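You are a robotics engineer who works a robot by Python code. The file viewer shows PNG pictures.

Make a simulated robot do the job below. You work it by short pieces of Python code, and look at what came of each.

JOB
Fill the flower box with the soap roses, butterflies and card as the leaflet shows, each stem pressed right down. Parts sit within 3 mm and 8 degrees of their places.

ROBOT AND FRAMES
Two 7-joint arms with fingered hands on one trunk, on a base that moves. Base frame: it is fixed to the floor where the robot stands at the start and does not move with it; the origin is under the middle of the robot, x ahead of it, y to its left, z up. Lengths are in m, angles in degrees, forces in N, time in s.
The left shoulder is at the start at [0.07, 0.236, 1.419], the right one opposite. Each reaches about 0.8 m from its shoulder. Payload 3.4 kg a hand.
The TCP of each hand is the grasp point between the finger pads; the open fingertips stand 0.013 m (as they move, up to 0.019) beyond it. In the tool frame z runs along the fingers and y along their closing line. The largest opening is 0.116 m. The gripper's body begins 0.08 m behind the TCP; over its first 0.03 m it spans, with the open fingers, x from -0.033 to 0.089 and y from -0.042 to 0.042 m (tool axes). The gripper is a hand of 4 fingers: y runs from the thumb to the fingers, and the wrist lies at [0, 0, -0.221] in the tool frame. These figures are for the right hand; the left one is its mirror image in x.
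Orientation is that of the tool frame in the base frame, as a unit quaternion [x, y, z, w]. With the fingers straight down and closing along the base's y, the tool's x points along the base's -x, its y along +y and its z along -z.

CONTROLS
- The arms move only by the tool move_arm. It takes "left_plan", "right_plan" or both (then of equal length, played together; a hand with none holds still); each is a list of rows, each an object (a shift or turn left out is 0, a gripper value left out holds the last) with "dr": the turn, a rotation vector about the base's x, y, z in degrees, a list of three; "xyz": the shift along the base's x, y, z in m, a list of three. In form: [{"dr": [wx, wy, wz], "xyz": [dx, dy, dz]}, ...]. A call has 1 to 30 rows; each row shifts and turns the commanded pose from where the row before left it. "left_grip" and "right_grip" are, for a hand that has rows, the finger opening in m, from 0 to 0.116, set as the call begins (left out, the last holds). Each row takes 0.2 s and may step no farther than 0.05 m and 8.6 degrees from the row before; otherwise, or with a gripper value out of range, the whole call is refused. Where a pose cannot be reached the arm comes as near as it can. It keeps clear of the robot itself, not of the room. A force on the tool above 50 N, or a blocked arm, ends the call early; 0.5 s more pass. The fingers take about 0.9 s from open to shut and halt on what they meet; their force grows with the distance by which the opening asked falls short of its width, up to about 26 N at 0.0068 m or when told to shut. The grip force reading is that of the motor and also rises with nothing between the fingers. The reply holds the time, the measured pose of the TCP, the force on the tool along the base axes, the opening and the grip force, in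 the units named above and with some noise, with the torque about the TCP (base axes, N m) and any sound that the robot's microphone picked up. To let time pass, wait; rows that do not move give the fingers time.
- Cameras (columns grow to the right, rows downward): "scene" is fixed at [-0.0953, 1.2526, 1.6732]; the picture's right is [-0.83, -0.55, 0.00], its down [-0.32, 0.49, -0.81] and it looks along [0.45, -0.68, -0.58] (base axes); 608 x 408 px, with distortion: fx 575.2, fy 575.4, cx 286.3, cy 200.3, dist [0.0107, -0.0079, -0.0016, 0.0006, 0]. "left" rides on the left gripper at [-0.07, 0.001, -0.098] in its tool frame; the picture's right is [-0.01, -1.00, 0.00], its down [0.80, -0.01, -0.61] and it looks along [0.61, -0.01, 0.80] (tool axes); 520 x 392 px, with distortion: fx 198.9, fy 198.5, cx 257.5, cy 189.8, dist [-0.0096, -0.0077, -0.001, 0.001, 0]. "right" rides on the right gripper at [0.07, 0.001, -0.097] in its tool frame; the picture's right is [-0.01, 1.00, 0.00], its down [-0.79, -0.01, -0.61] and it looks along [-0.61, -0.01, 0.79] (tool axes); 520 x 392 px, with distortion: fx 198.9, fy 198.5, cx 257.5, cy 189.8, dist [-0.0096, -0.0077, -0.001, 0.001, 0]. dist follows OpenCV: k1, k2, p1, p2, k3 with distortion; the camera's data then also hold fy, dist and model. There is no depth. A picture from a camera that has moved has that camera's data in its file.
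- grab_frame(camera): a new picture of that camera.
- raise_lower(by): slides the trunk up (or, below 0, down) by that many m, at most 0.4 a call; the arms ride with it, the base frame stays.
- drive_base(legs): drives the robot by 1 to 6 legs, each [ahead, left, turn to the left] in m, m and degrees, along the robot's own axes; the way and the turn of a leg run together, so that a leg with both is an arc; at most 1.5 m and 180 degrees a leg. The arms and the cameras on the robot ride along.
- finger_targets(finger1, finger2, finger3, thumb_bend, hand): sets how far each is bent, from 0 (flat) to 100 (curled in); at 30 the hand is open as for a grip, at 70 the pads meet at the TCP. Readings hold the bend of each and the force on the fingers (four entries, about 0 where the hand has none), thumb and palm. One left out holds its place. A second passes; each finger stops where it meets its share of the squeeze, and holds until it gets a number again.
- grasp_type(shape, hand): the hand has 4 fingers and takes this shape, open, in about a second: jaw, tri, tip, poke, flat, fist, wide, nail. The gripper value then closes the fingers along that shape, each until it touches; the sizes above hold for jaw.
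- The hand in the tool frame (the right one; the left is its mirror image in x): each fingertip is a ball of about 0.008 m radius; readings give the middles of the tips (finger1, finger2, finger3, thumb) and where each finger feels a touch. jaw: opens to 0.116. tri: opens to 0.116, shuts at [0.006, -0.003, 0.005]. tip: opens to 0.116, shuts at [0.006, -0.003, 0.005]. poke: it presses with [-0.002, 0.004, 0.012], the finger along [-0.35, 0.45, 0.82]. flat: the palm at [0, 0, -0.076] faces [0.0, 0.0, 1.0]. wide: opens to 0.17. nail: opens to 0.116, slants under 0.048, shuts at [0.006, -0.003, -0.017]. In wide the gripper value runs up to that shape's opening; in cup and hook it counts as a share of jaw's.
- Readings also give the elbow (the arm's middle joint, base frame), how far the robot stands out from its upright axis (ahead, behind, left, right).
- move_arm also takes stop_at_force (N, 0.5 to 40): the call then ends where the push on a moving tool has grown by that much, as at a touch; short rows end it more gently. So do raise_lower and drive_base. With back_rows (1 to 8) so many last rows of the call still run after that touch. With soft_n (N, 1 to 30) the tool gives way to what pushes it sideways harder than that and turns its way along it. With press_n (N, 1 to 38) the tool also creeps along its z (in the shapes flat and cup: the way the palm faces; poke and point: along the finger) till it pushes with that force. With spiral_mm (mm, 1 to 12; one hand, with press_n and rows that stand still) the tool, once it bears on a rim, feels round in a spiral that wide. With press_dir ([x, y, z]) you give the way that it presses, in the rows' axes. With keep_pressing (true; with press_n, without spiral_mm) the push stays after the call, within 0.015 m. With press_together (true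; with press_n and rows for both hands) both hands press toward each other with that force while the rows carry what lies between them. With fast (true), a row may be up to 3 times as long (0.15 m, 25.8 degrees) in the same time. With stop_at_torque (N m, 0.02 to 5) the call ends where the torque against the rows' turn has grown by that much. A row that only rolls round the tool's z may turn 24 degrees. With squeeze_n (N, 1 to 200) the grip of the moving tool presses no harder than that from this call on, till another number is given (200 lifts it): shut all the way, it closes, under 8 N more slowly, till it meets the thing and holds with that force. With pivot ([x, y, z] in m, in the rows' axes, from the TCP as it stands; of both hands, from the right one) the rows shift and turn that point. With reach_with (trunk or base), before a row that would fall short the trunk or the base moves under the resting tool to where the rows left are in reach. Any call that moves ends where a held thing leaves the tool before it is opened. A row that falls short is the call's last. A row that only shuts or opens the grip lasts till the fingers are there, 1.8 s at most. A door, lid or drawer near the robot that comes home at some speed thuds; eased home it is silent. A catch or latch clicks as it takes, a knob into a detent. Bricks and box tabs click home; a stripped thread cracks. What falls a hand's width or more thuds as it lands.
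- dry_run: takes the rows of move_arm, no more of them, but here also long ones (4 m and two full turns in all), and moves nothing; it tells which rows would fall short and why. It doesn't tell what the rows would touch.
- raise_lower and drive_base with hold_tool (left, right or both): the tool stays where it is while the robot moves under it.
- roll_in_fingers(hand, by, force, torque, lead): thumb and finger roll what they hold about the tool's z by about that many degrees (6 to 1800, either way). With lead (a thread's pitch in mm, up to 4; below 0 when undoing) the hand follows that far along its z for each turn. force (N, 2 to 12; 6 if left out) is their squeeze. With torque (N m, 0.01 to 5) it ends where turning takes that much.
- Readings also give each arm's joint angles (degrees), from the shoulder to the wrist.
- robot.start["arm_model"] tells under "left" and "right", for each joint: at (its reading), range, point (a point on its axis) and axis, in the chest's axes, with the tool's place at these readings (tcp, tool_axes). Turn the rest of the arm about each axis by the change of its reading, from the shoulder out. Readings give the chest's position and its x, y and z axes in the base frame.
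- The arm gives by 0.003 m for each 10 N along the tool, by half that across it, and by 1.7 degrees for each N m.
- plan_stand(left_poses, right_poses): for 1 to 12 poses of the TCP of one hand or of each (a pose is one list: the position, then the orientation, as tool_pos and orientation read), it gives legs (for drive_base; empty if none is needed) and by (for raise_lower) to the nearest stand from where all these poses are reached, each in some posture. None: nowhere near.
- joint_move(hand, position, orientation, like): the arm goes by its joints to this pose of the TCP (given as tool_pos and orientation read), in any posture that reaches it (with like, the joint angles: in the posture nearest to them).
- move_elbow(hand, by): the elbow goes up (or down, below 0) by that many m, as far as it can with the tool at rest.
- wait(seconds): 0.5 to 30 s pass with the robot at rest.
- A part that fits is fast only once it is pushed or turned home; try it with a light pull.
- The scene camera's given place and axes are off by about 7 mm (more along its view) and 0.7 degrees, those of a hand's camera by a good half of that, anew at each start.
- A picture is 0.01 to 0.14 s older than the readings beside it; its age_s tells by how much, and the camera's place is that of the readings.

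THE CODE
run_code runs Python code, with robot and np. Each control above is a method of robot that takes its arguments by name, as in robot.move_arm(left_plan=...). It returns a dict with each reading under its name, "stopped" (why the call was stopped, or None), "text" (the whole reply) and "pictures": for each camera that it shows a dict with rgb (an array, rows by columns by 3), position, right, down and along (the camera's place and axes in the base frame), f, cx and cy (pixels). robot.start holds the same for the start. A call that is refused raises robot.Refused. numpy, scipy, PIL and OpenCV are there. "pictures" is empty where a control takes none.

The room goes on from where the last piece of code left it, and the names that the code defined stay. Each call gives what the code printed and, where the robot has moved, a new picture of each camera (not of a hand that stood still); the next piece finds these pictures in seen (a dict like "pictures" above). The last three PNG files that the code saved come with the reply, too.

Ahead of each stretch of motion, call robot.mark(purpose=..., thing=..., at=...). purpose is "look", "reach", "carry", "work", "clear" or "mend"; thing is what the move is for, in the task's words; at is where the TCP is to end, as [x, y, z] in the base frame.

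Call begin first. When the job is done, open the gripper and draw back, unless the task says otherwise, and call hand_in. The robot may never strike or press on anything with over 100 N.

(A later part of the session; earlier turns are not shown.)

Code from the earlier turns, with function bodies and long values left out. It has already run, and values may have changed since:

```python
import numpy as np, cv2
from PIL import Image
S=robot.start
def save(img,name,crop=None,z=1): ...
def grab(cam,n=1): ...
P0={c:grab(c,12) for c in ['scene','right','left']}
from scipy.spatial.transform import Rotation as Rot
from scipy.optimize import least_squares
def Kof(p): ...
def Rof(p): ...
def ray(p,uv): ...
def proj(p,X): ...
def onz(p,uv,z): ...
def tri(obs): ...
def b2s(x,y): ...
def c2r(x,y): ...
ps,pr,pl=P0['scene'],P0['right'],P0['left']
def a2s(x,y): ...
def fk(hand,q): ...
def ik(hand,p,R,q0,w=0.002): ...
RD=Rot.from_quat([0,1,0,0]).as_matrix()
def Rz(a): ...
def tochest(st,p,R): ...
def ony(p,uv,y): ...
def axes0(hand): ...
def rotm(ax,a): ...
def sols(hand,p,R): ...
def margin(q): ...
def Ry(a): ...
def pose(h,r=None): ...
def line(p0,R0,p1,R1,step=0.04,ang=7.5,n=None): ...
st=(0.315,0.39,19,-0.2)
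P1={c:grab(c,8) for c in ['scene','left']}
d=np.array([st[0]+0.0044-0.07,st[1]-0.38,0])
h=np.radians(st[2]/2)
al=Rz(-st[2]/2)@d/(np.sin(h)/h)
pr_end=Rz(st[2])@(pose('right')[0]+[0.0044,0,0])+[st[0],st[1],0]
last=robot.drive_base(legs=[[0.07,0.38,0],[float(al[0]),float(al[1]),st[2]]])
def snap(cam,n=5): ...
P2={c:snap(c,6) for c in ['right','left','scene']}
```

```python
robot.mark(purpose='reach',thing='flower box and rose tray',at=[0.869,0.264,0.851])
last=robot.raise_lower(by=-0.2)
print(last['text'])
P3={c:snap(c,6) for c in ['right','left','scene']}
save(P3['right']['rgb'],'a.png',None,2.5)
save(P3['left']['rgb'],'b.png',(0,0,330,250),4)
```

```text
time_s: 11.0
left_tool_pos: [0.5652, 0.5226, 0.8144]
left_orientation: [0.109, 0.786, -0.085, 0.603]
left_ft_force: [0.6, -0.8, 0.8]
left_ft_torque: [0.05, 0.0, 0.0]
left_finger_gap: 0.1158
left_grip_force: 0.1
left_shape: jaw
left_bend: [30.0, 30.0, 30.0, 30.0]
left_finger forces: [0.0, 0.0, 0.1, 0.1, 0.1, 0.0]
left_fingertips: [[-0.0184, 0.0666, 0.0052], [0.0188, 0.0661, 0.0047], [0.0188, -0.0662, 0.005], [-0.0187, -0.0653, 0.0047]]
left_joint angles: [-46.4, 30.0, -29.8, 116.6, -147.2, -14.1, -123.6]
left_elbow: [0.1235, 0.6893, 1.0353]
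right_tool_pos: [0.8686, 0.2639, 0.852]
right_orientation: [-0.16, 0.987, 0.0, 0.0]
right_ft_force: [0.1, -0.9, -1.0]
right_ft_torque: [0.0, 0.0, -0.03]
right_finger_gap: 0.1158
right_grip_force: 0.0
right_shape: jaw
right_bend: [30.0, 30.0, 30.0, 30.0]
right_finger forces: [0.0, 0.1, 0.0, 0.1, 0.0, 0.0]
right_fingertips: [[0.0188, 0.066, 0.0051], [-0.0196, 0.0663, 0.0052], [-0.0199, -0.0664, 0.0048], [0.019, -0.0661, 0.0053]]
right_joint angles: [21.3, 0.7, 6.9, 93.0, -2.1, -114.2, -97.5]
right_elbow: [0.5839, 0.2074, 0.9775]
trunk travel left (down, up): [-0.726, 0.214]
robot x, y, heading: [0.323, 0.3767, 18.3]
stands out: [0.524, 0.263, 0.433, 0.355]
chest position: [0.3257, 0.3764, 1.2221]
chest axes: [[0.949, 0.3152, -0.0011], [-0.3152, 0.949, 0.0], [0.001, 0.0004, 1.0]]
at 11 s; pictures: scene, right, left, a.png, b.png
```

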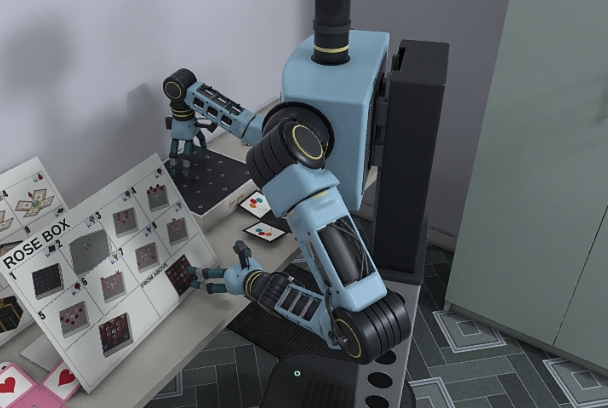

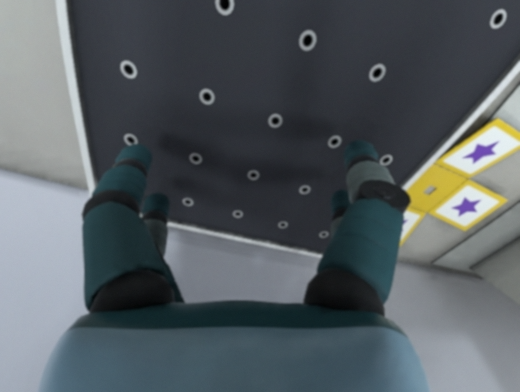

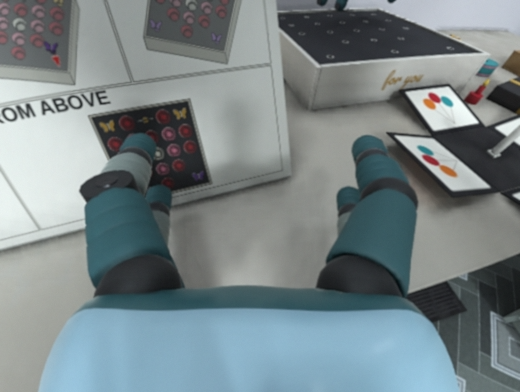

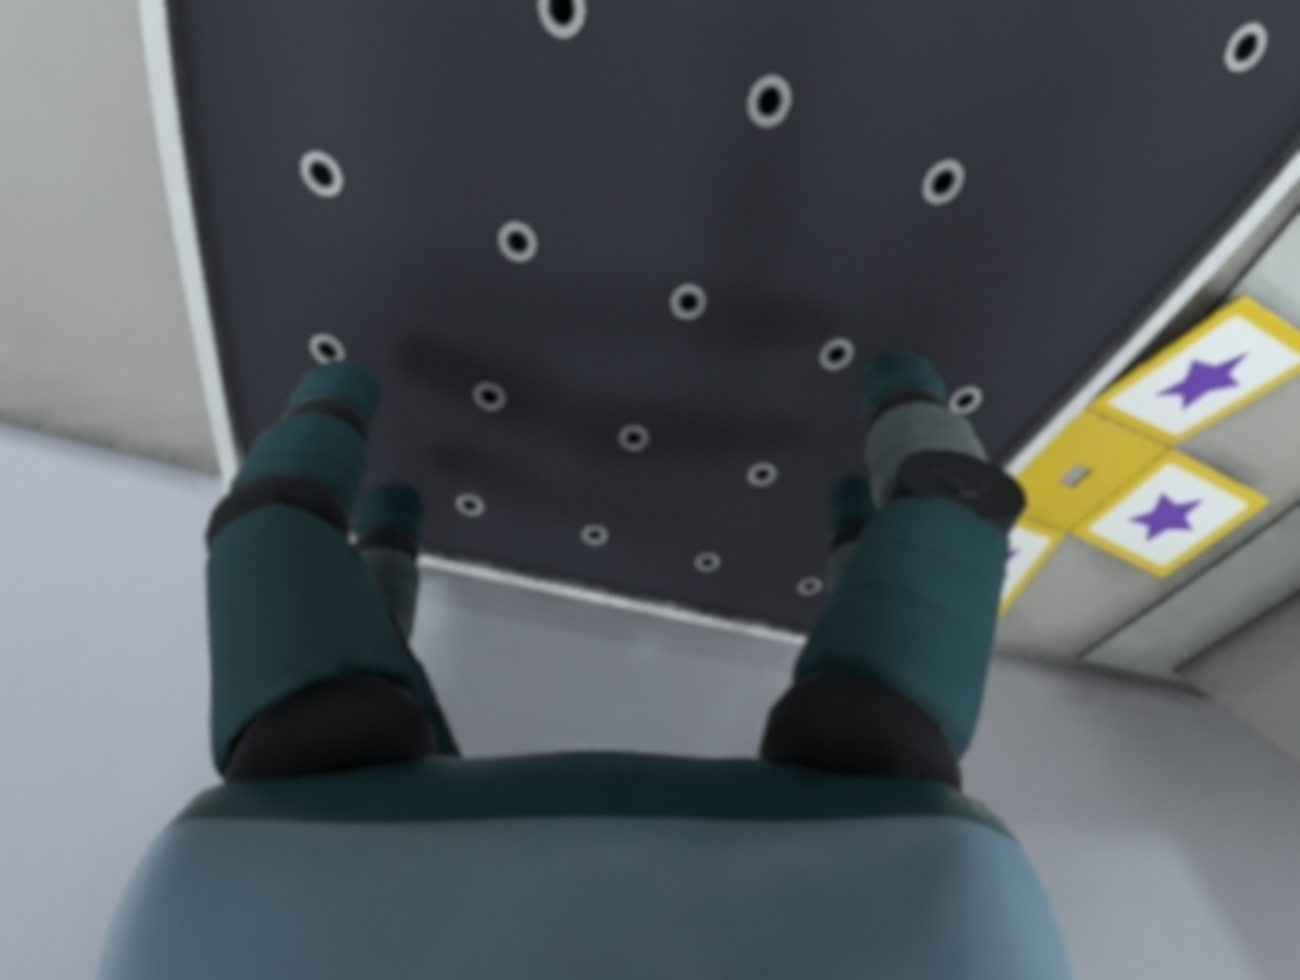

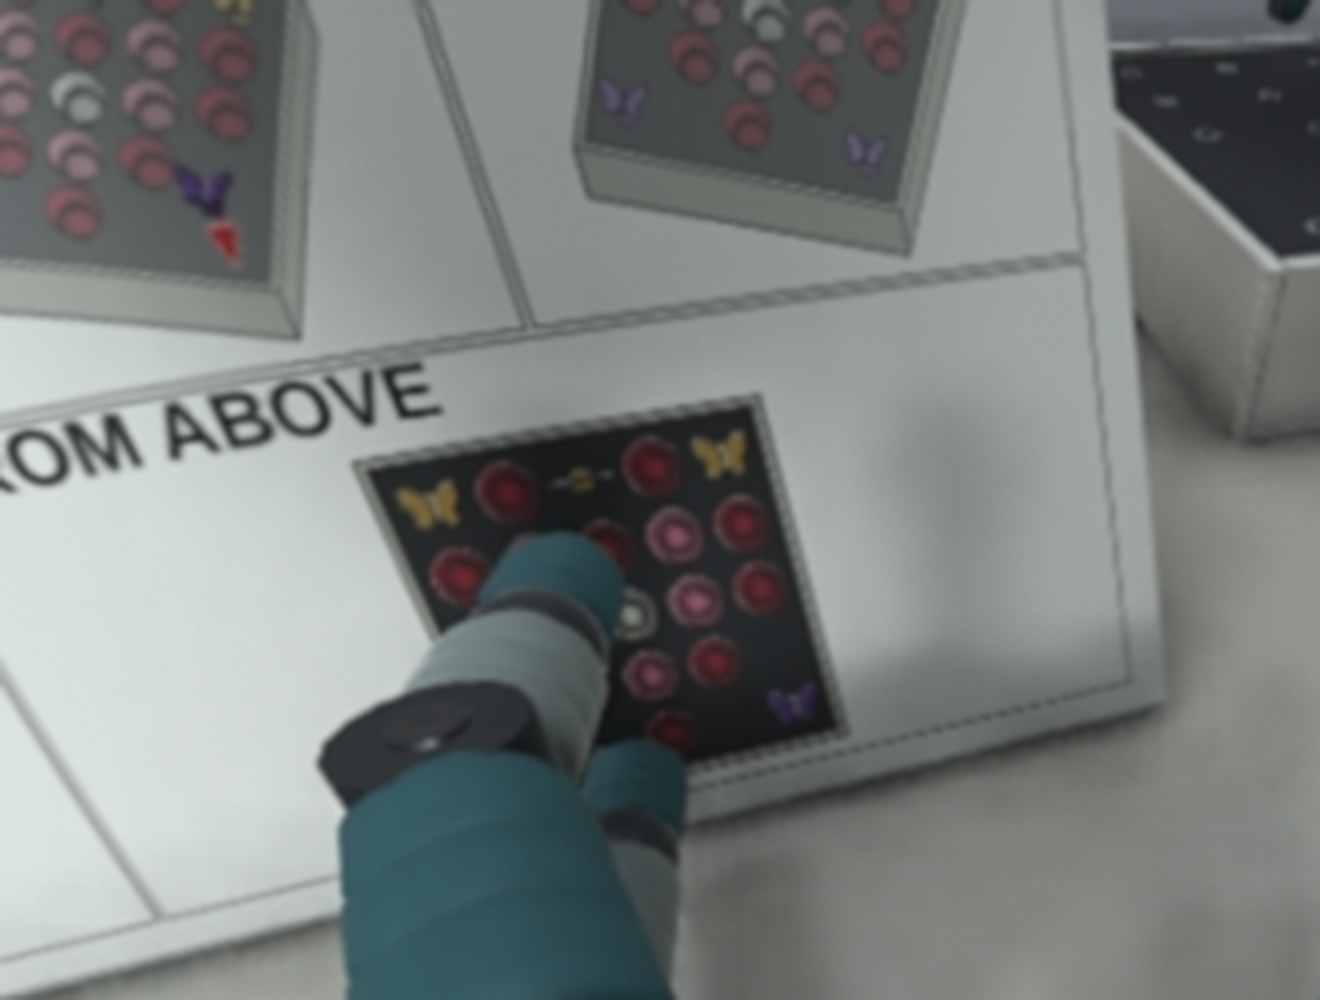

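```python
p=P3['left']
src=np.float32([[353,461],[761,393],[848,733]])/4-.5
# homography from rose centres (col,row) -> px
g=np.float32([[1,0],[3,0],[0,1],[3,1],[4,1],[3,2],[4,2],[2,3],[3,3],[2,4]])
px=np.float32([[508,492],[652,466],[461,575],[675,535],[742,523],[696,600],[759,587],[651,676],[715,661],[670,733]])/4-.5
Hm,_=cv2.findHomography((g+1)*170,px)
im=cv2.warpPerspective(p['rgb'],Hm,(1020,1020),flags=cv2.INTER_CUBIC|cv2.WARP_INVERSE_MAP)
im=np.clip((im/255.)**0.7*255,0,255).astype(np.uint8)
save(im,'a.png')
save(p['rgb'],'b.png',(135,0,250,70),10)

HOLES=[(r,c) for r in range(3) for c in range(5)]+[(3,1),(3,2),(3,3),(4,0),(4,2),(4,4)]  # r=0 far, c=0 left
def holeX(b,rc):
    r,c=rc; return np.array([b[0],b[1],b[2]])+Rz(b[3])@np.array([(2-r)*b[4],(2-c)*b[4],0])
def ringfit(p,X,ro=0.0046,ri=0.0023,iters=2):
    # rectify a patch on the plane, find the centre by ring template
    X=np.array(X,float);gray=p['avg'].mean(2).astype(np.float32)
    n=61;s=0.0004;ax=(np.arange(n)-n//2)*s
    for it in range(iters):
        gx,gy=np.meshgrid(ax,ax,indexing='ij')
        W=np.stack([X[0]+gx,X[1]+gy,np.full_like(gx,X[2])],-1)
        uv=proj(p,W.reshape(-1,3)).reshape(n,n,2).astype(np.float32)
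        pt=cv2.remap(gray,uv[...,0],uv[...,1],cv2.INTER_CUBIC,borderMode=cv2.BORDER_REPLICATE)
        m=33;a=(np.arange(m)-m//2)*s;rr=np.hypot(*np.meshgrid(a,a))
        T=cv2.GaussianBlur(((rr<ro)&(rr>ri)).astype(np.float32),(0,0),2.0)
        cc=cv2.matchTemplate(pt,T,cv2.TM_CCOEFF_NORMED)
        i,j=np.unravel_index(cc.argmax(),cc.shape);sc_=cc[i,j]
        if not(0<i<cc.shape[0]-1 and 0<j<cc.shape[1]-1):
            di=dj=0
        else:
            di=0.5*(cc[i-1,j]-cc[i+1,j])/(cc[i-1,j]-2*cc[i,j]+cc[i+1,j]);dj=0.5*(cc[i,j-1]-cc[i,j+1])/(cc[i,j-1]-2*cc[i,j]+cc[i,j+1])
        X=X+np.array([(i+di-cc.shape[0]//2)*s,(j+dj-cc.shape[1]//2)*s,0])
    return proj(p,X)[0],X,float(sc_)
o2={(3,3):(465,120),(3,2):(636,195),(3,1):(795,265),(4,0):(1043,134),(2,4):(248,257),(2,3):(416,323),(2,2):(573,385),(2,1):(720,442),(2,0):(858,498),(1,4):(222,438),(1,3):(376,492),(1,2):(521,544),(1,1):(657,594),(1,0):(787,640),(0,4):(199,589),(0,3):(342,635),(0,2):(477,679),(0,1):(604,721),(0,0):(726,760)}
o3={(3,2):(769,101),(3,1):(943,182),(4,0):(1245,47),(2,4):(321,173),(2,3):(517,241),(2,2):(688,301),(2,1):(836,354),(1,3):(489,396),(1,2):(633,437),(1,1):(761,474),(0,3):(469,504),(0,2):(594,535),(0,1):(707,562),(0,0):(809,586)}
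o3[(3,3)]=(562,8)
o3={ (3,2):(769,101),(3,1):(943,182),(4,0):(1245,47),(2,4):(321,173),(2,3):(517,241),(2,2):(688,301),(2,1):(836,354),(1,3):(489,396),(1,2):(633,437),(1,1):(761,474),(0,3):(469,504),(0,2):(594,535),(0,1):(707,562),(0,0):(809,586)}
for k in o3: print(k,onz(P2['right'],np.array(o2[k])/5+[149.5,-.5],0.795)[0],onz(P3['right'],np.array(o3[k])/2.5-.5,0.795)[0])
```

```text
(3, 2) [0.7937 0.2675 0.795 ] [0.7922 0.2712 0.795 ]
(3, 1) [0.7947 0.318  0.795 ] [0.7935 0.3244 0.795 ]
(4, 0) [0.7453 0.3696 0.795 ] [0.7418 0.3785 0.795 ]
(2, 4) [0.8422 0.1645 0.795 ] [0.8432 0.1621 0.795 ]
(2, 3) [0.8434 0.2155 0.795 ] [0.8444 0.2161 0.795 ]
(2, 2) [0.8445 0.2661 0.795 ] [0.8454 0.2696 0.795 ]
(2, 1) [0.8452 0.3165 0.795 ] [0.8467 0.3227 0.795 ]
(1, 3) [0.8941 0.2143 0.795 ] [0.898  0.2148 0.795 ]
(1, 2) [0.8951 0.265  0.795 ] [0.8988 0.2681 0.795 ]
(1, 1) [0.8965 0.3154 0.795 ] [0.8999 0.321  0.795 ]
(0, 3) [0.945 0.213 0.795] [0.9511 0.2131 0.795 ]
(0, 2) [0.9459 0.2638 0.795 ] [0.9523 0.2667 0.795 ]
(0, 1) [0.9471 0.3142 0.795 ] [0.9531 0.3198 0.795 ]
(0, 0) [0.9477 0.3651 0.795 ] [0.9536 0.3723 0.795 ]
at 11 s; pictures: a.png, b.png
```

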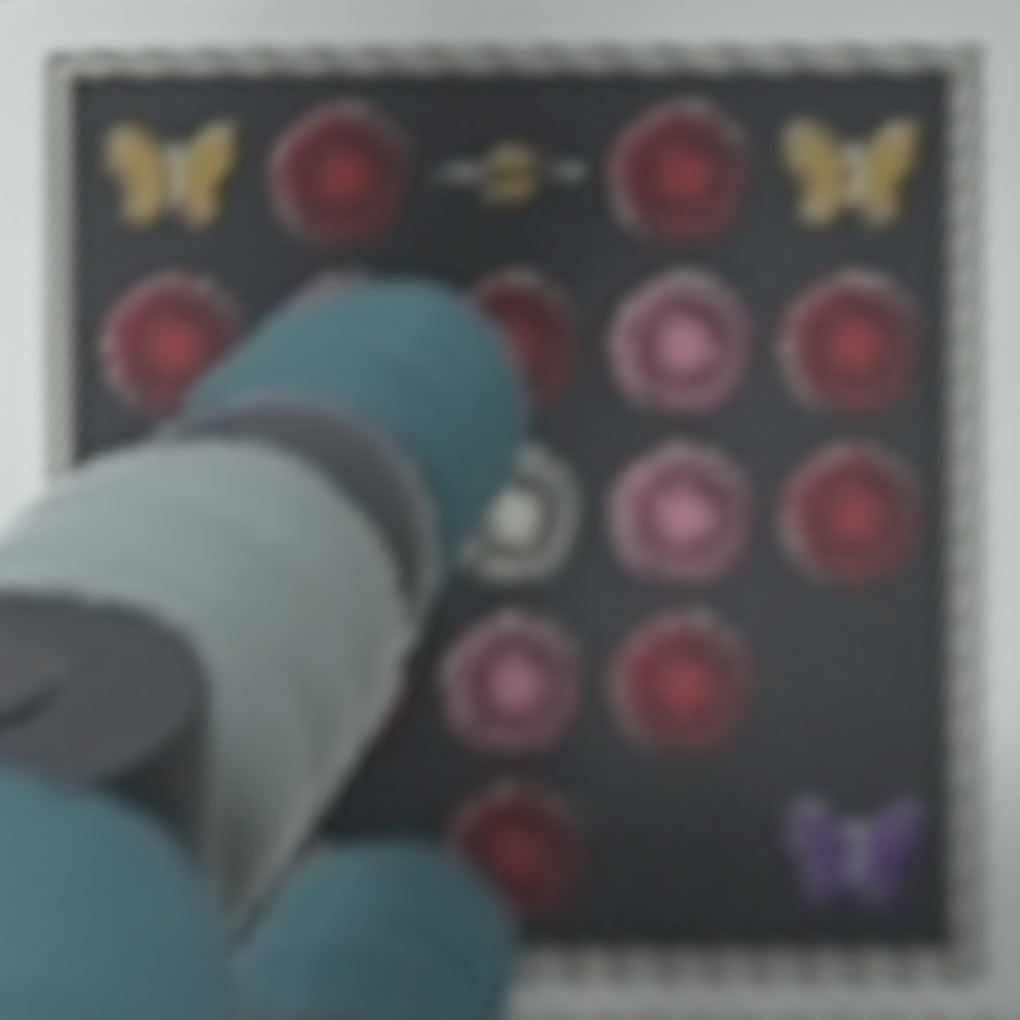

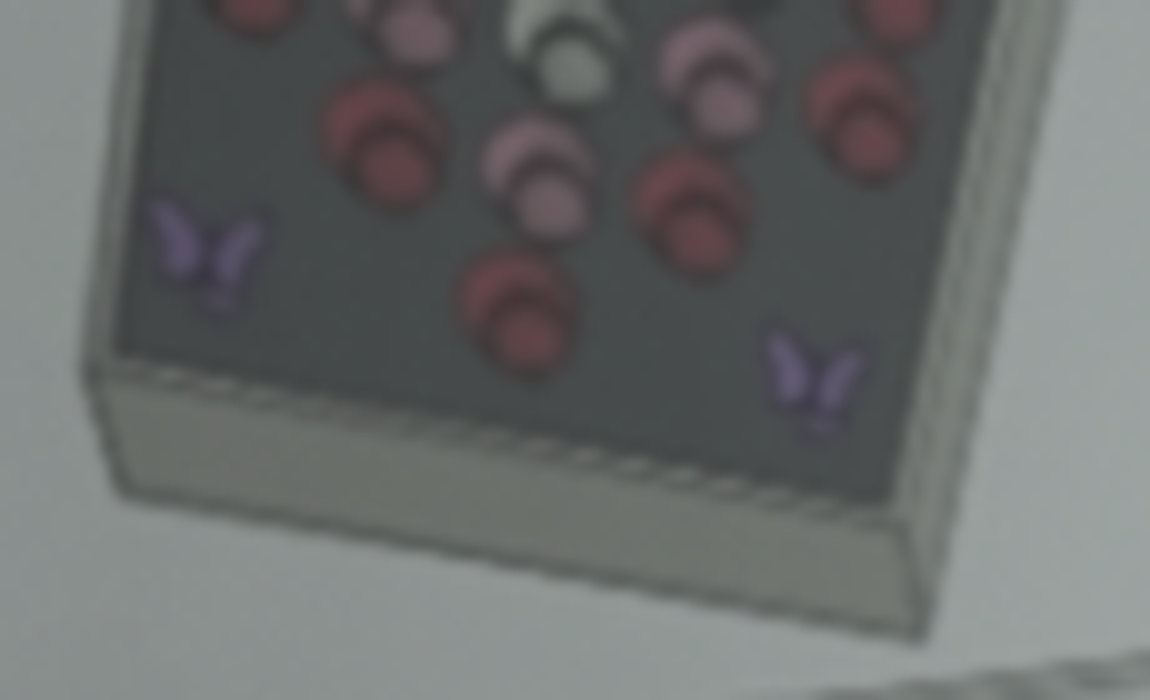

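```python
# nominal camera in the tool frame
def camtool(p): return p['Rt'].T@(p['position']-p['tcp']),p['Rt'].T@Rof(p)
for P in (P2,P3): print(*camtool(P['right']))
cT,cR=camtool(P3['right'])
def corr(p,c):
    # c: dt(3) in tool axes, dr(3) in camera axes
    q=dict(p);R=Rof(p);Rt=R@cR.T
    q['position']=p['position']+Rt@c[:3];R2=R@Rot.from_rotvec(c[3:6]).as_matrix()
    q['right'],q['down'],q['along']=R2.T
    return q
OBS=[]
for p,o,f in ((P2['right'],o2,lambda u:np.array(u)/5+[149.5,-.5]),(P3['right'],o3,lambda u:np.array(u)/2.5-.5)):
    for k,u in o.items():
        uv,X,s=ringfit(p,onz(p,f(u),0.803)[0]);OBS.append((p,k,uv,s))
print([round(o[3],2) for o in OBS])
def fres(x):
    c=np.r_[0,0,0,x[5:8]]
    return np.concatenate([proj(corr(p,c),holeX(x,k))[0]-uv for p,k,uv,s in OBS])
s=least_squares(fres,[0.845,0.266,0.8,-1,0.05,0,0,0],x_scale=[1,1,1,100,1,1,1,1]);print(s.x,np.degrees(s.x[5:]),np.sqrt(np.mean(s.fun**2)))
print(np.round(s.fun.reshape(-1,2).T,2))
B=s.x[:5].copy();CC=np.r_[0,0,0,s.x[5:8]]
def overlay(p,pts,crop,z,name,circles=[],gam=0.7):
    im=Image.fromarray(np.clip((p['avg']/255)**gam*255,0,255).astype(np.uint8)).crop(crop)
    im=np.array(im.resize((int(im.width*z),int(im.height*z)),Image.BICUBIC))
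    f=lambda uv:((np.array(uv)-crop[:2]+.5)*z-.5)
    for X in pts:
        u=f(proj(p,X)[0]);cv2.drawMarker(im,(int(round(u[0])),int(round(u[1]))),(0,255,0),cv2.MARKER_CROSS,12,1)
    for C in circles:
        u=f(proj(p,C));cv2.polylines(im,[np.round(u*16).astype(np.int32)],True,(255,255,0),1,cv2.LINE_AA,4)
    Image.fromarray(im).save(name);return im
def ball(p,X,r):
    d=X-p['position'];L=np.linalg.norm(d);d/=L;a=np.cross(d,[1,0,0.]);a/=np.linalg.norm(a);b=np.cross(d,a)
    t=np.linspace(0,2*np.pi,40)[:,None];return X-d*r*r/L+r*np.sqrt(1-r*r/L/L)*(np.cos(t)*a+np.sin(t)*b)
def circ(X,r):
    t=np.linspace(0,2*np.pi,40);return np.array(X)+r*np.c_[np.cos(t),np.sin(t),0*t]
p=corr(P2['right'],CC)
tips=[p['tcp']+p['Rt']@np.array(t) for t in last['right_fingertips']]
overlay(p,tips,(70,125,190,255),8,'b.png',[ball(p,t,0.008) for t in tips]);overlay(p,tips,(310,125,430,255),8,'c.png',[ball(p,t,0.008) for t in tips]);
```

```text
[ 0.0695  0.0002 -0.0981] [[-0.0078 -0.7949 -0.6066]
 [ 1.     -0.0059 -0.0051]
 [ 0.0005 -0.6067  0.795 ]]
[ 0.0706  0.0001 -0.0991] [[-0.0101 -0.7959 -0.6054]
 [ 0.9999 -0.0073 -0.0071]
 [ 0.0012 -0.6054  0.7959]]
[0.86, 0.83, 0.83, 0.84, 0.86, 0.86, 0.86, 0.84, 0.84, 0.86, 0.84, 0.83, 0.82, 0.84, 0.82, 0.83, 0.84, 0.81, 0.83, 0.72, 0.76, 0.76, 0.72, 0.76, 0.77, 0.79, 0.77, 0.82, 0.84, 0.8, 0.83, 0.83, 0.83]
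[  0.8449   0.2199   0.8087 -61.0024   0.0488  -0.0043  -0.6289   0.8295] [ -0.249  -36.0358  47.5286] 0.1560261180704409
[[-0.12 -0.07 -0.02  0.02  0.03 -0.12 -0.1  -0.16  0.03 -0.06 -0.15 -0.17  0.02  0.02  0.01  0.01 -0.07 -0.09 -0.07 -0.42 -0.2   0.2   0.45 -0.05
  -0.06 -0.09  0.15  0.02  0.11  0.21  0.14  0.15  0.25]
 [-0.07 -0.06  0.07  0.13 -0.2  -0.13  0.03  0.14  0.18 -0.27 -0.15 -0.08  0.14  0.16 -0.24 -0.2  -0.01  0.08  0.17  0.   -0.01 -0.22  0.   -0.03
   0.06  0.15 -0.19  0.    0.18 -0.14 -0.05  0.18  0.42]]
at 11 s; pictures: b.png, c.png
```

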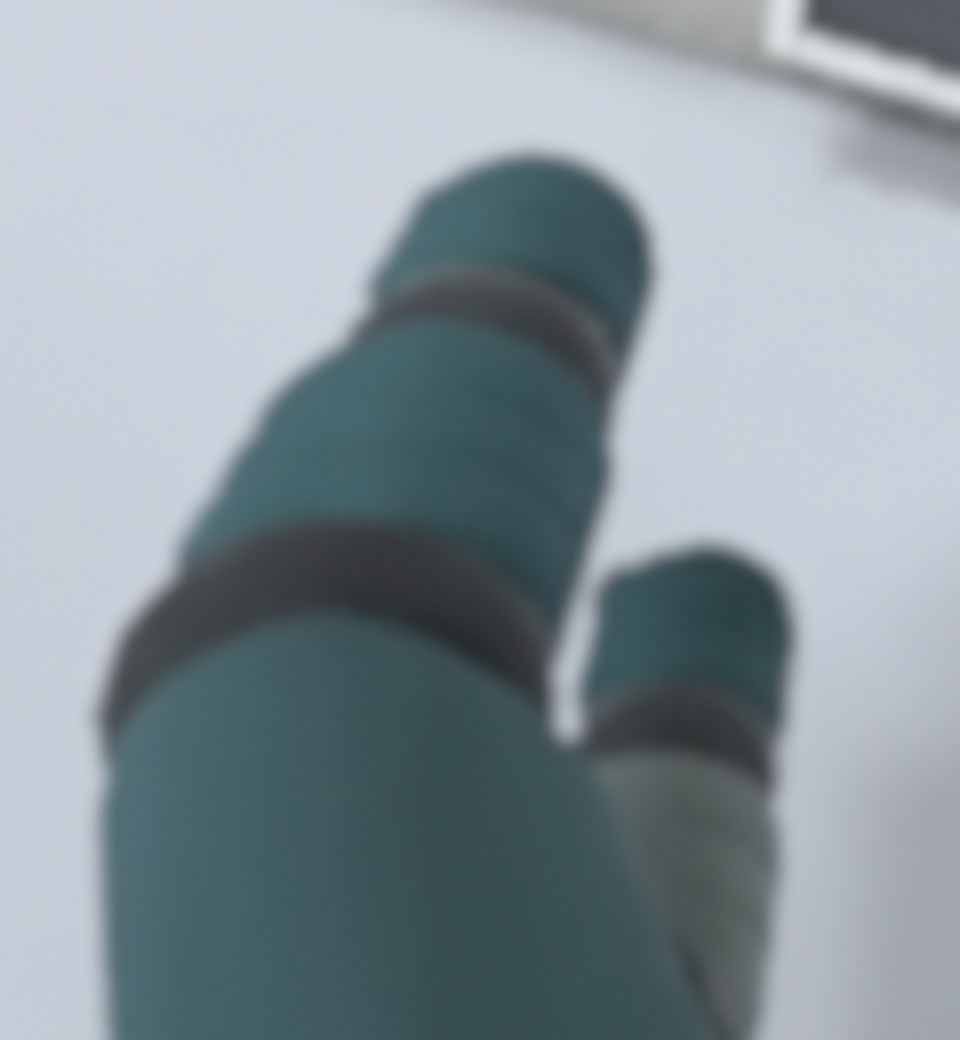

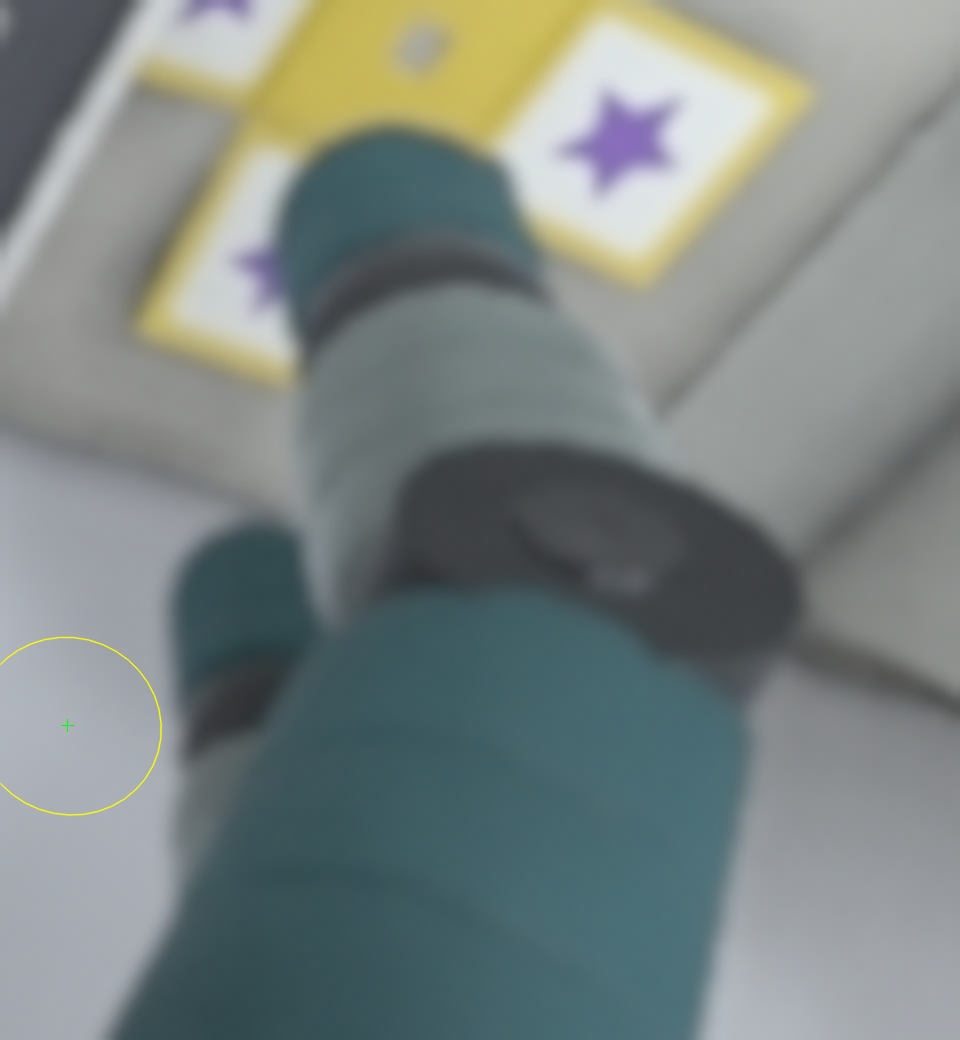

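```python
for i in range(3):
    r=robot.grab_frame(camera='right');print(r['text'][:300],[k for k in r.keys()][:8],r['pictures']['right']['position'])
def fres(x):
    c=np.r_[0,0,0,x[5:8]]
    return np.r_[np.concatenate([proj(corr(p,c),holeX(x,k))[0]-uv for p,k,uv,s in OBS])/0.2,x[5:8]/np.radians(0.3)]
s=least_squares(fres,[0.845,0.266,0.8,-1,0.05,0,0,0],x_scale=[1,1,1,100,1,1,1,1]);print(s.x,np.degrees(s.x[5:]),np.sqrt(np.mean(s.fun**2)))
B=s.x[:5].copy();CC=np.r_[0,0,0,s.x[5:8]]
p=corr(P2['right'],CC)
tips=[p['tcp']+p['Rt']@np.array(t) for t in last['right_fingertips']]
overlay(p,tips,(70,125,190,255),8,'b.png',[ball(p,t,0.008) for t in tips]);overlay(p,tips,(310,125,430,255),8,'c.png',[ball(p,t,0.008) for t in tips]);
```

```text
taken ['stopped', 'text', 'taken', 'pictures'] [0.8016 0.2417 0.9511]
taken ['stopped', 'text', 'taken', 'pictures'] [0.8016 0.2417 0.9511]
taken ['stopped', 'text', 'taken', 'pictures'] [0.8016 0.2417 0.9511]
[ 0.8413  0.2687  0.8086 -1.4809  0.0489  0.0012  0.0075  0.0073] [0.0663 0.4296 0.42  ] 1.1866847976585848
at 11 s; pictures: b.png, c.png
```

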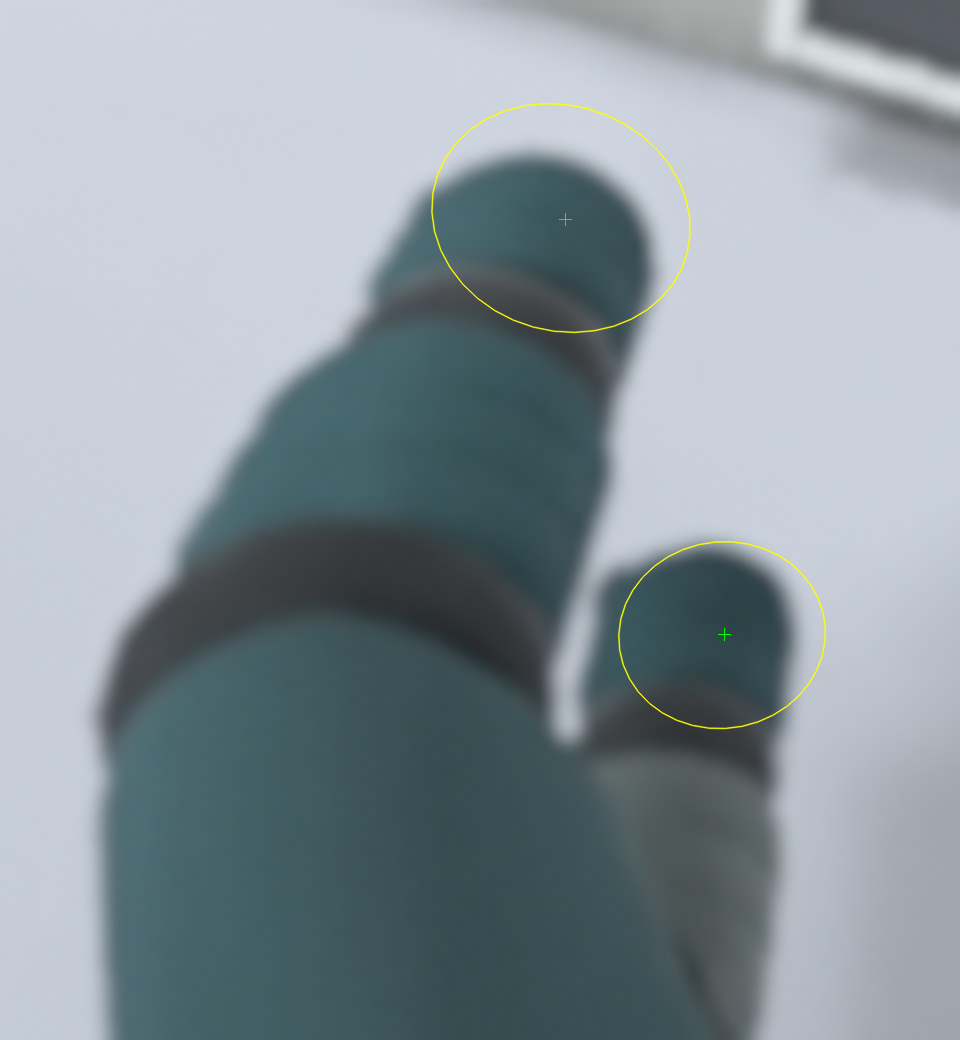

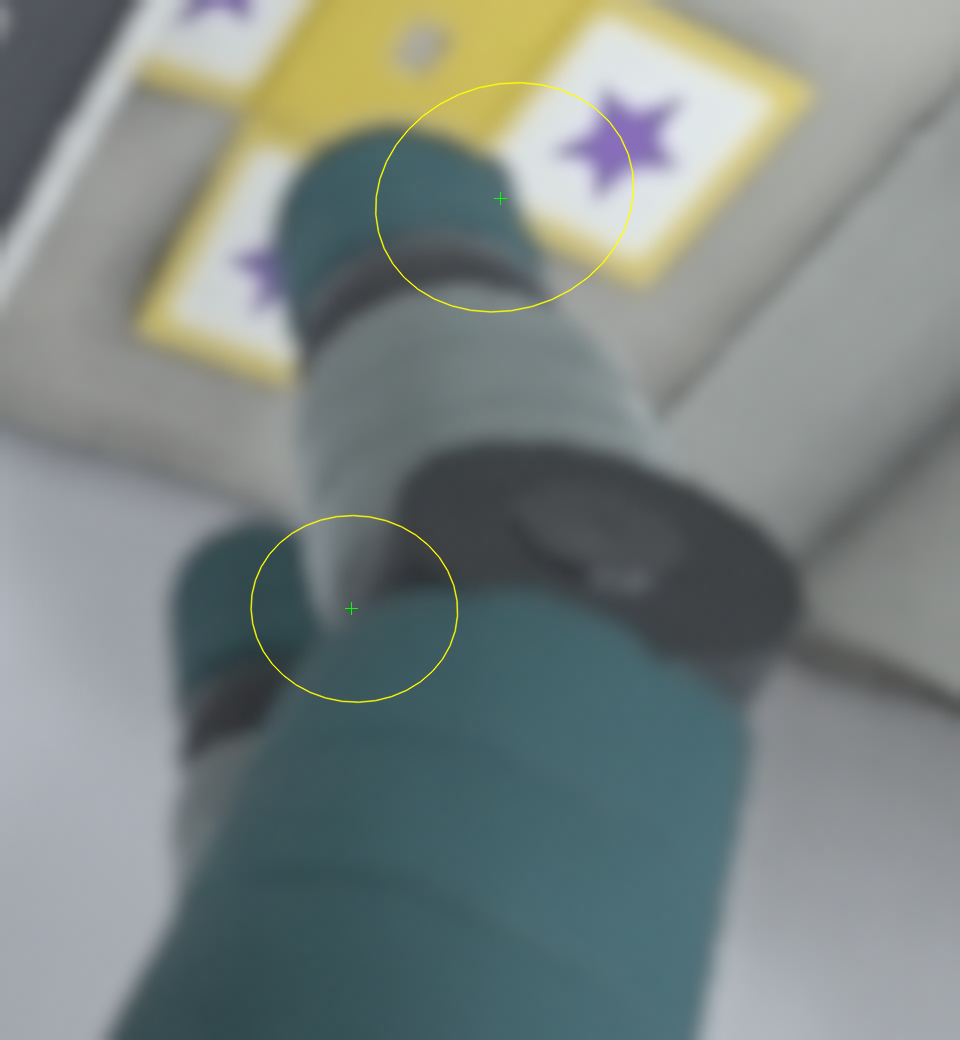

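```python
from scipy.ndimage import map_coordinates
def edges(p,c,angs,r0,r1,ch=None):
    g=p['avg'].mean(2) if ch is None else p['avg']@np.array(ch,float)
    out=[]
    for a in np.radians(angs):
        rr=np.arange(r0,r1,0.1);d=np.array([np.cos(a),-np.sin(a)]);u=np.array(c)+rr[:,None]*d
        v=map_coordinates(g,[u[:,1],u[:,0]],order=3);gr=np.abs(np.gradient(v));i=gr.argmax()
        w=np.clip(gr-0.5*gr[i],0,None)*(np.abs(rr-rr[i])<2.5)
        out.append(np.array(c)+d*(w@rr/w.sum()))
    return np.array(out)
p=P0['right']  # plain wall behind the thumb side; mixed on the finger side
E={}
E[3]=edges(P2['right'],(135.5,158),np.arange(-10,125,8),9,19)
E[2]=edges(P2['right'],(157.5,204),np.arange(-10,115,8),7,15)
E[0]=edges(P2['right'],(359.5,154.5),np.arange(60,190,8),9,19,ch=(1,0,0))
E[1]=edges(P2['right'],(342.5,200.5),np.arange(75,190,8),7,15)
TIP=np.array([[0.019,0.066,0.005],[-0.019,0.066,0.005],[-0.019,-0.066,0.005],[0.019,-0.066,0.005]])
cT=np.array([0.0705,0.0003,-0.0985])
def toolcam(c,p=P3['right']):
    q=dict(p);q['position']=cT+c[:3];R2=cR@Rot.from_rotvec(c[3:6]).as_matrix();q['right'],q['down'],q['along']=R2.T;return q
def tipres(c,TIP,r=0.008):
    q=toolcam(c);out=[]
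    for i,e in E.items():
        d=ray(q,e);v=TIP[i]-q['position']
        out.append(np.linalg.norm(v-d*(d@v)[:,None],axis=1)-r)
    return np.concatenate(out)
print(camtool(dict(S['pictures']['right'],tcp=pose('right',S)[0],Rt=pose('right',S)[1])))
for T in (TIP,np.array(last['right_fingertips'])):
    s=least_squares(lambda x:np.r_[tipres(x[:6],T,x[6])/0.0004,(x[3:6]-CC[3:])/np.radians(0.3),(x[6]-0.008)/0.0005],np.r_[np.zeros(6),0.008]);print(s.x,np.degrees(s.x[3:6]),np.std(s.fun))
q=toolcam(s.x[:6]);q['avg']=P2['right']['avg']
overlay(q,TIP,(70,125,430,255),4,'b.png',[ball(q,t,s.x[6]) for t in TIP]);
```

```text
(array([ 0.0708,  0.0003, -0.0987]), array([[-0.009 , -0.794 , -0.6078],
       [ 1.    , -0.0064, -0.0065],
       [ 0.0012, -0.6079,  0.794 ]]))
[ 0.0045  0.0056 -0.0036 -0.0091  0.0073  0.0093  0.0075] [-0.5221  0.4171  0.5324] 0.5438990116133591
[ 0.0056  0.0066 -0.0033 -0.0205  0.0013  0.0081  0.0073] [-1.1742  0.0719  0.4663] 0.8814269539367402
at 11 s; pictures: b.png
```

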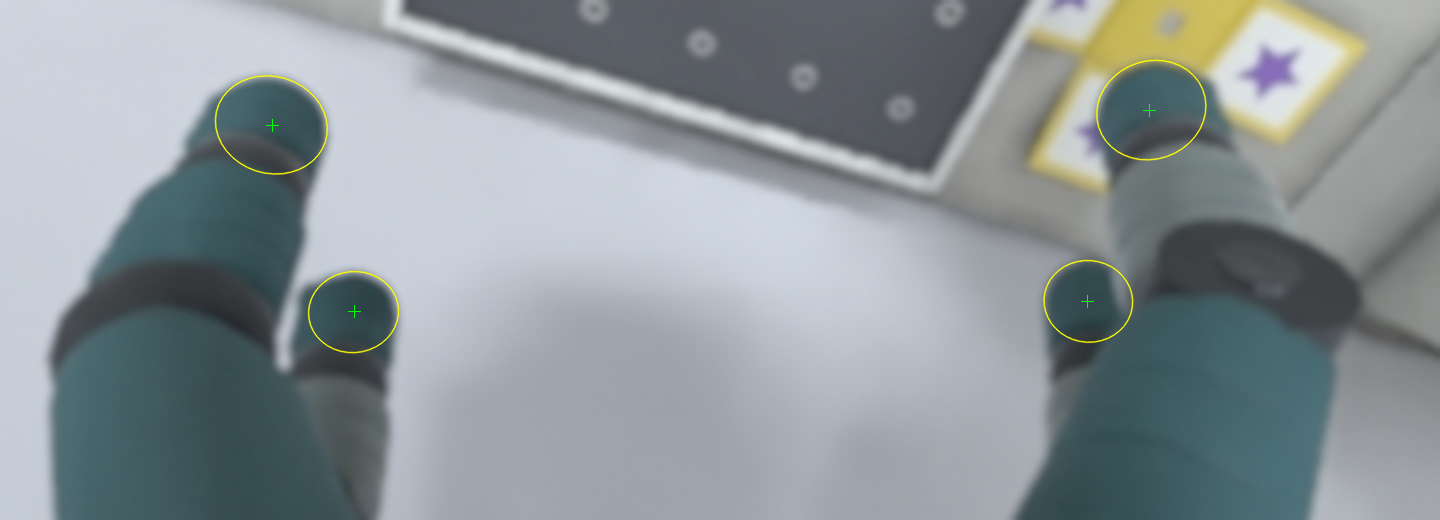

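```python
CC=np.array([0.0045,0.0056,-0.0036,-0.003,0.0073,0.0085])
YAW=-1.5
RW=Rz(YAW)@RD
from scipy.spatial.transform import Slerp
def path(p0,R0,wps,R1=None,blend=0.04,vmax=0.046,v0=0.02,v1=0.014,acc=0.016,rot=(0,1)):
    P=[np.array(p0,float)]+[np.array(w,float) for w in wps]
    pts=[P[0]]
    for i in range(1,len(P)-1):
        a,b,c=P[i-1],P[i],P[i+1];la,lc=np.linalg.norm(a-b),np.linalg.norm(c-b)
        bl=blend[i-1] if hasattr(blend,'__len__') else blend
        ba,bc=(bl if hasattr(bl,'__len__') else (bl,bl))
        ra=min(ba,la*(1 if i==1 else .5));rc=min(bc,lc*(1 if i==len(P)-2 else .5))
        A=b+(a-b)/la*ra;C=b+(c-b)/lc*rc
        for t in np.linspace(0,1,15): pts.append((1-t)**2*A+2*t*(1-t)*b+t*t*C)
    pts.append(P[-1]);pts=np.array(pts)
    s=np.r_[0,np.cumsum(np.linalg.norm(np.diff(pts,axis=0),axis=1))];L=s[-1]
    R1=R0 if R1 is None else R1
    rv=np.degrees(Rot.from_matrix(R1@R0.T).as_rotvec());A=np.linalg.norm(rv)
    roll=A>0 and abs(rv[2])/A>0.995
    n=1
    while True:
        v=np.minimum(np.minimum(v0+acc*np.arange(n),v1+acc*np.arange(n)[::-1]),vmax)
        u=np.r_[0,np.cumsum(v)]/v.sum()
        f=np.clip((u-rot[0])/(rot[1]-rot[0]),0,1)
        if v.sum()>=L and np.diff(f).max()*A<8.3: break
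        n+=1
    X=np.stack([np.interp(u*L,s,pts[:,k]) for k in range(3)],1)
    return [{'xyz':(X[i+1]-X[i]).tolist(),'dr':(rv*(f[i+1]-f[i])).tolist()} for i in range(n)]
def brief(r,h='right'):
    p,R=pose(h,r);e=np.degrees(Rot.from_matrix(R@RD.T).as_rotvec())
    extra=[l for l in r['text'].split('\n') if not(l.startswith(('left_','right_','time_s','trunk','robot x','stands','chest')))]
    print('t',r['time_s'],'p',p,'rot',np.round(e,2),'F',r[h+'_ft_force'],'T',r[h+'_ft_torque'],'gap',r[h+'_finger_gap'],'grip',r[h+'_grip_force'],'ff',r[h+'_finger forces'],'stop',r['stopped'],extra)
LOG=[]
def mv(rows,**k):
    global last
    last=robot.move_arm(right_plan=rows,**k);LOG.append({a:b for a,b in last.items() if a!='pictures'});brief(last);return last
def go(wps,R=None,grip=None,kw={},**k):
    p0,R0=pose('right');rows=path(p0,R0,wps,RW if R is None else R,**k)
    kw=dict(kw)
    if grip is not None: kw['right_grip']=grip
    return mv(rows,**kw)
rows=path(*pose('right'),[[0.77,0.09,0.915],[0.69,-0.075,0.885]],RW)
print(robot.dry_run(right_plan=rows)['text'])
```

```text
every row is in reach
right fingertips at the last pose, as now bent (base frame): [[0.672, -0.009, 0.88], [0.71, -0.01, 0.88], [0.707, -0.142, 0.88], [0.669, -0.141, 0.88]]
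at 11 s; pictures: scene
```

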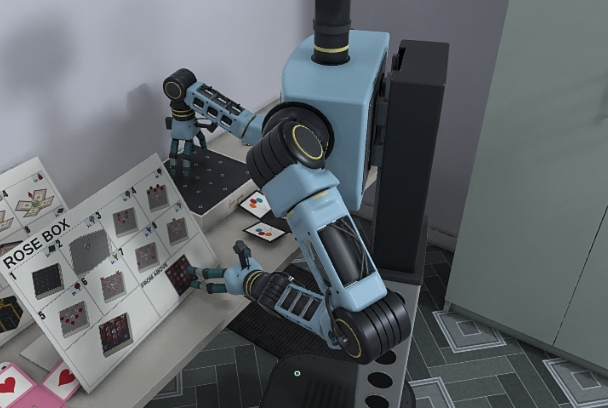

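```python
robot.mark(purpose='reach',thing='white soap rose',at=[0.69,-0.075,0.82])
go([[0.745,0.06,0.925]],grip=0.04)
print(last['right_joint angles'],last['right_fingertips'])
V4=snap('right',5);print(camtool(V4)[0])
save(V4['rgb'],'a.png',(0,0,520,300),3)
```

```text
t 14.5 p [0.7444 0.0588 0.926 ] rot [ 0.    0.   -1.49] F [0.4, 0.5, -0.3] T [0.02, 0.0, -0.03] gap 0.0393 grip 0.0 ff [0.1, 0.0, 0.1, 0.1, 0.0, 0.1] stop None ["right joints allow a turn about the tool's z of: [250.0, -120.0]"]
[17.3, 116.7, -46.6, 126.8, 96.7, -53.9, -50.2] [[0.0193, 0.0282, 0.0051], [-0.0194, 0.0283, 0.0053], [-0.0189, -0.0278, 0.0054], [0.0197, -0.0279, 0.0049]]
[ 0.0701 -0.0001 -0.098 ]
at 15 s; pictures: scene, right, a.png
```

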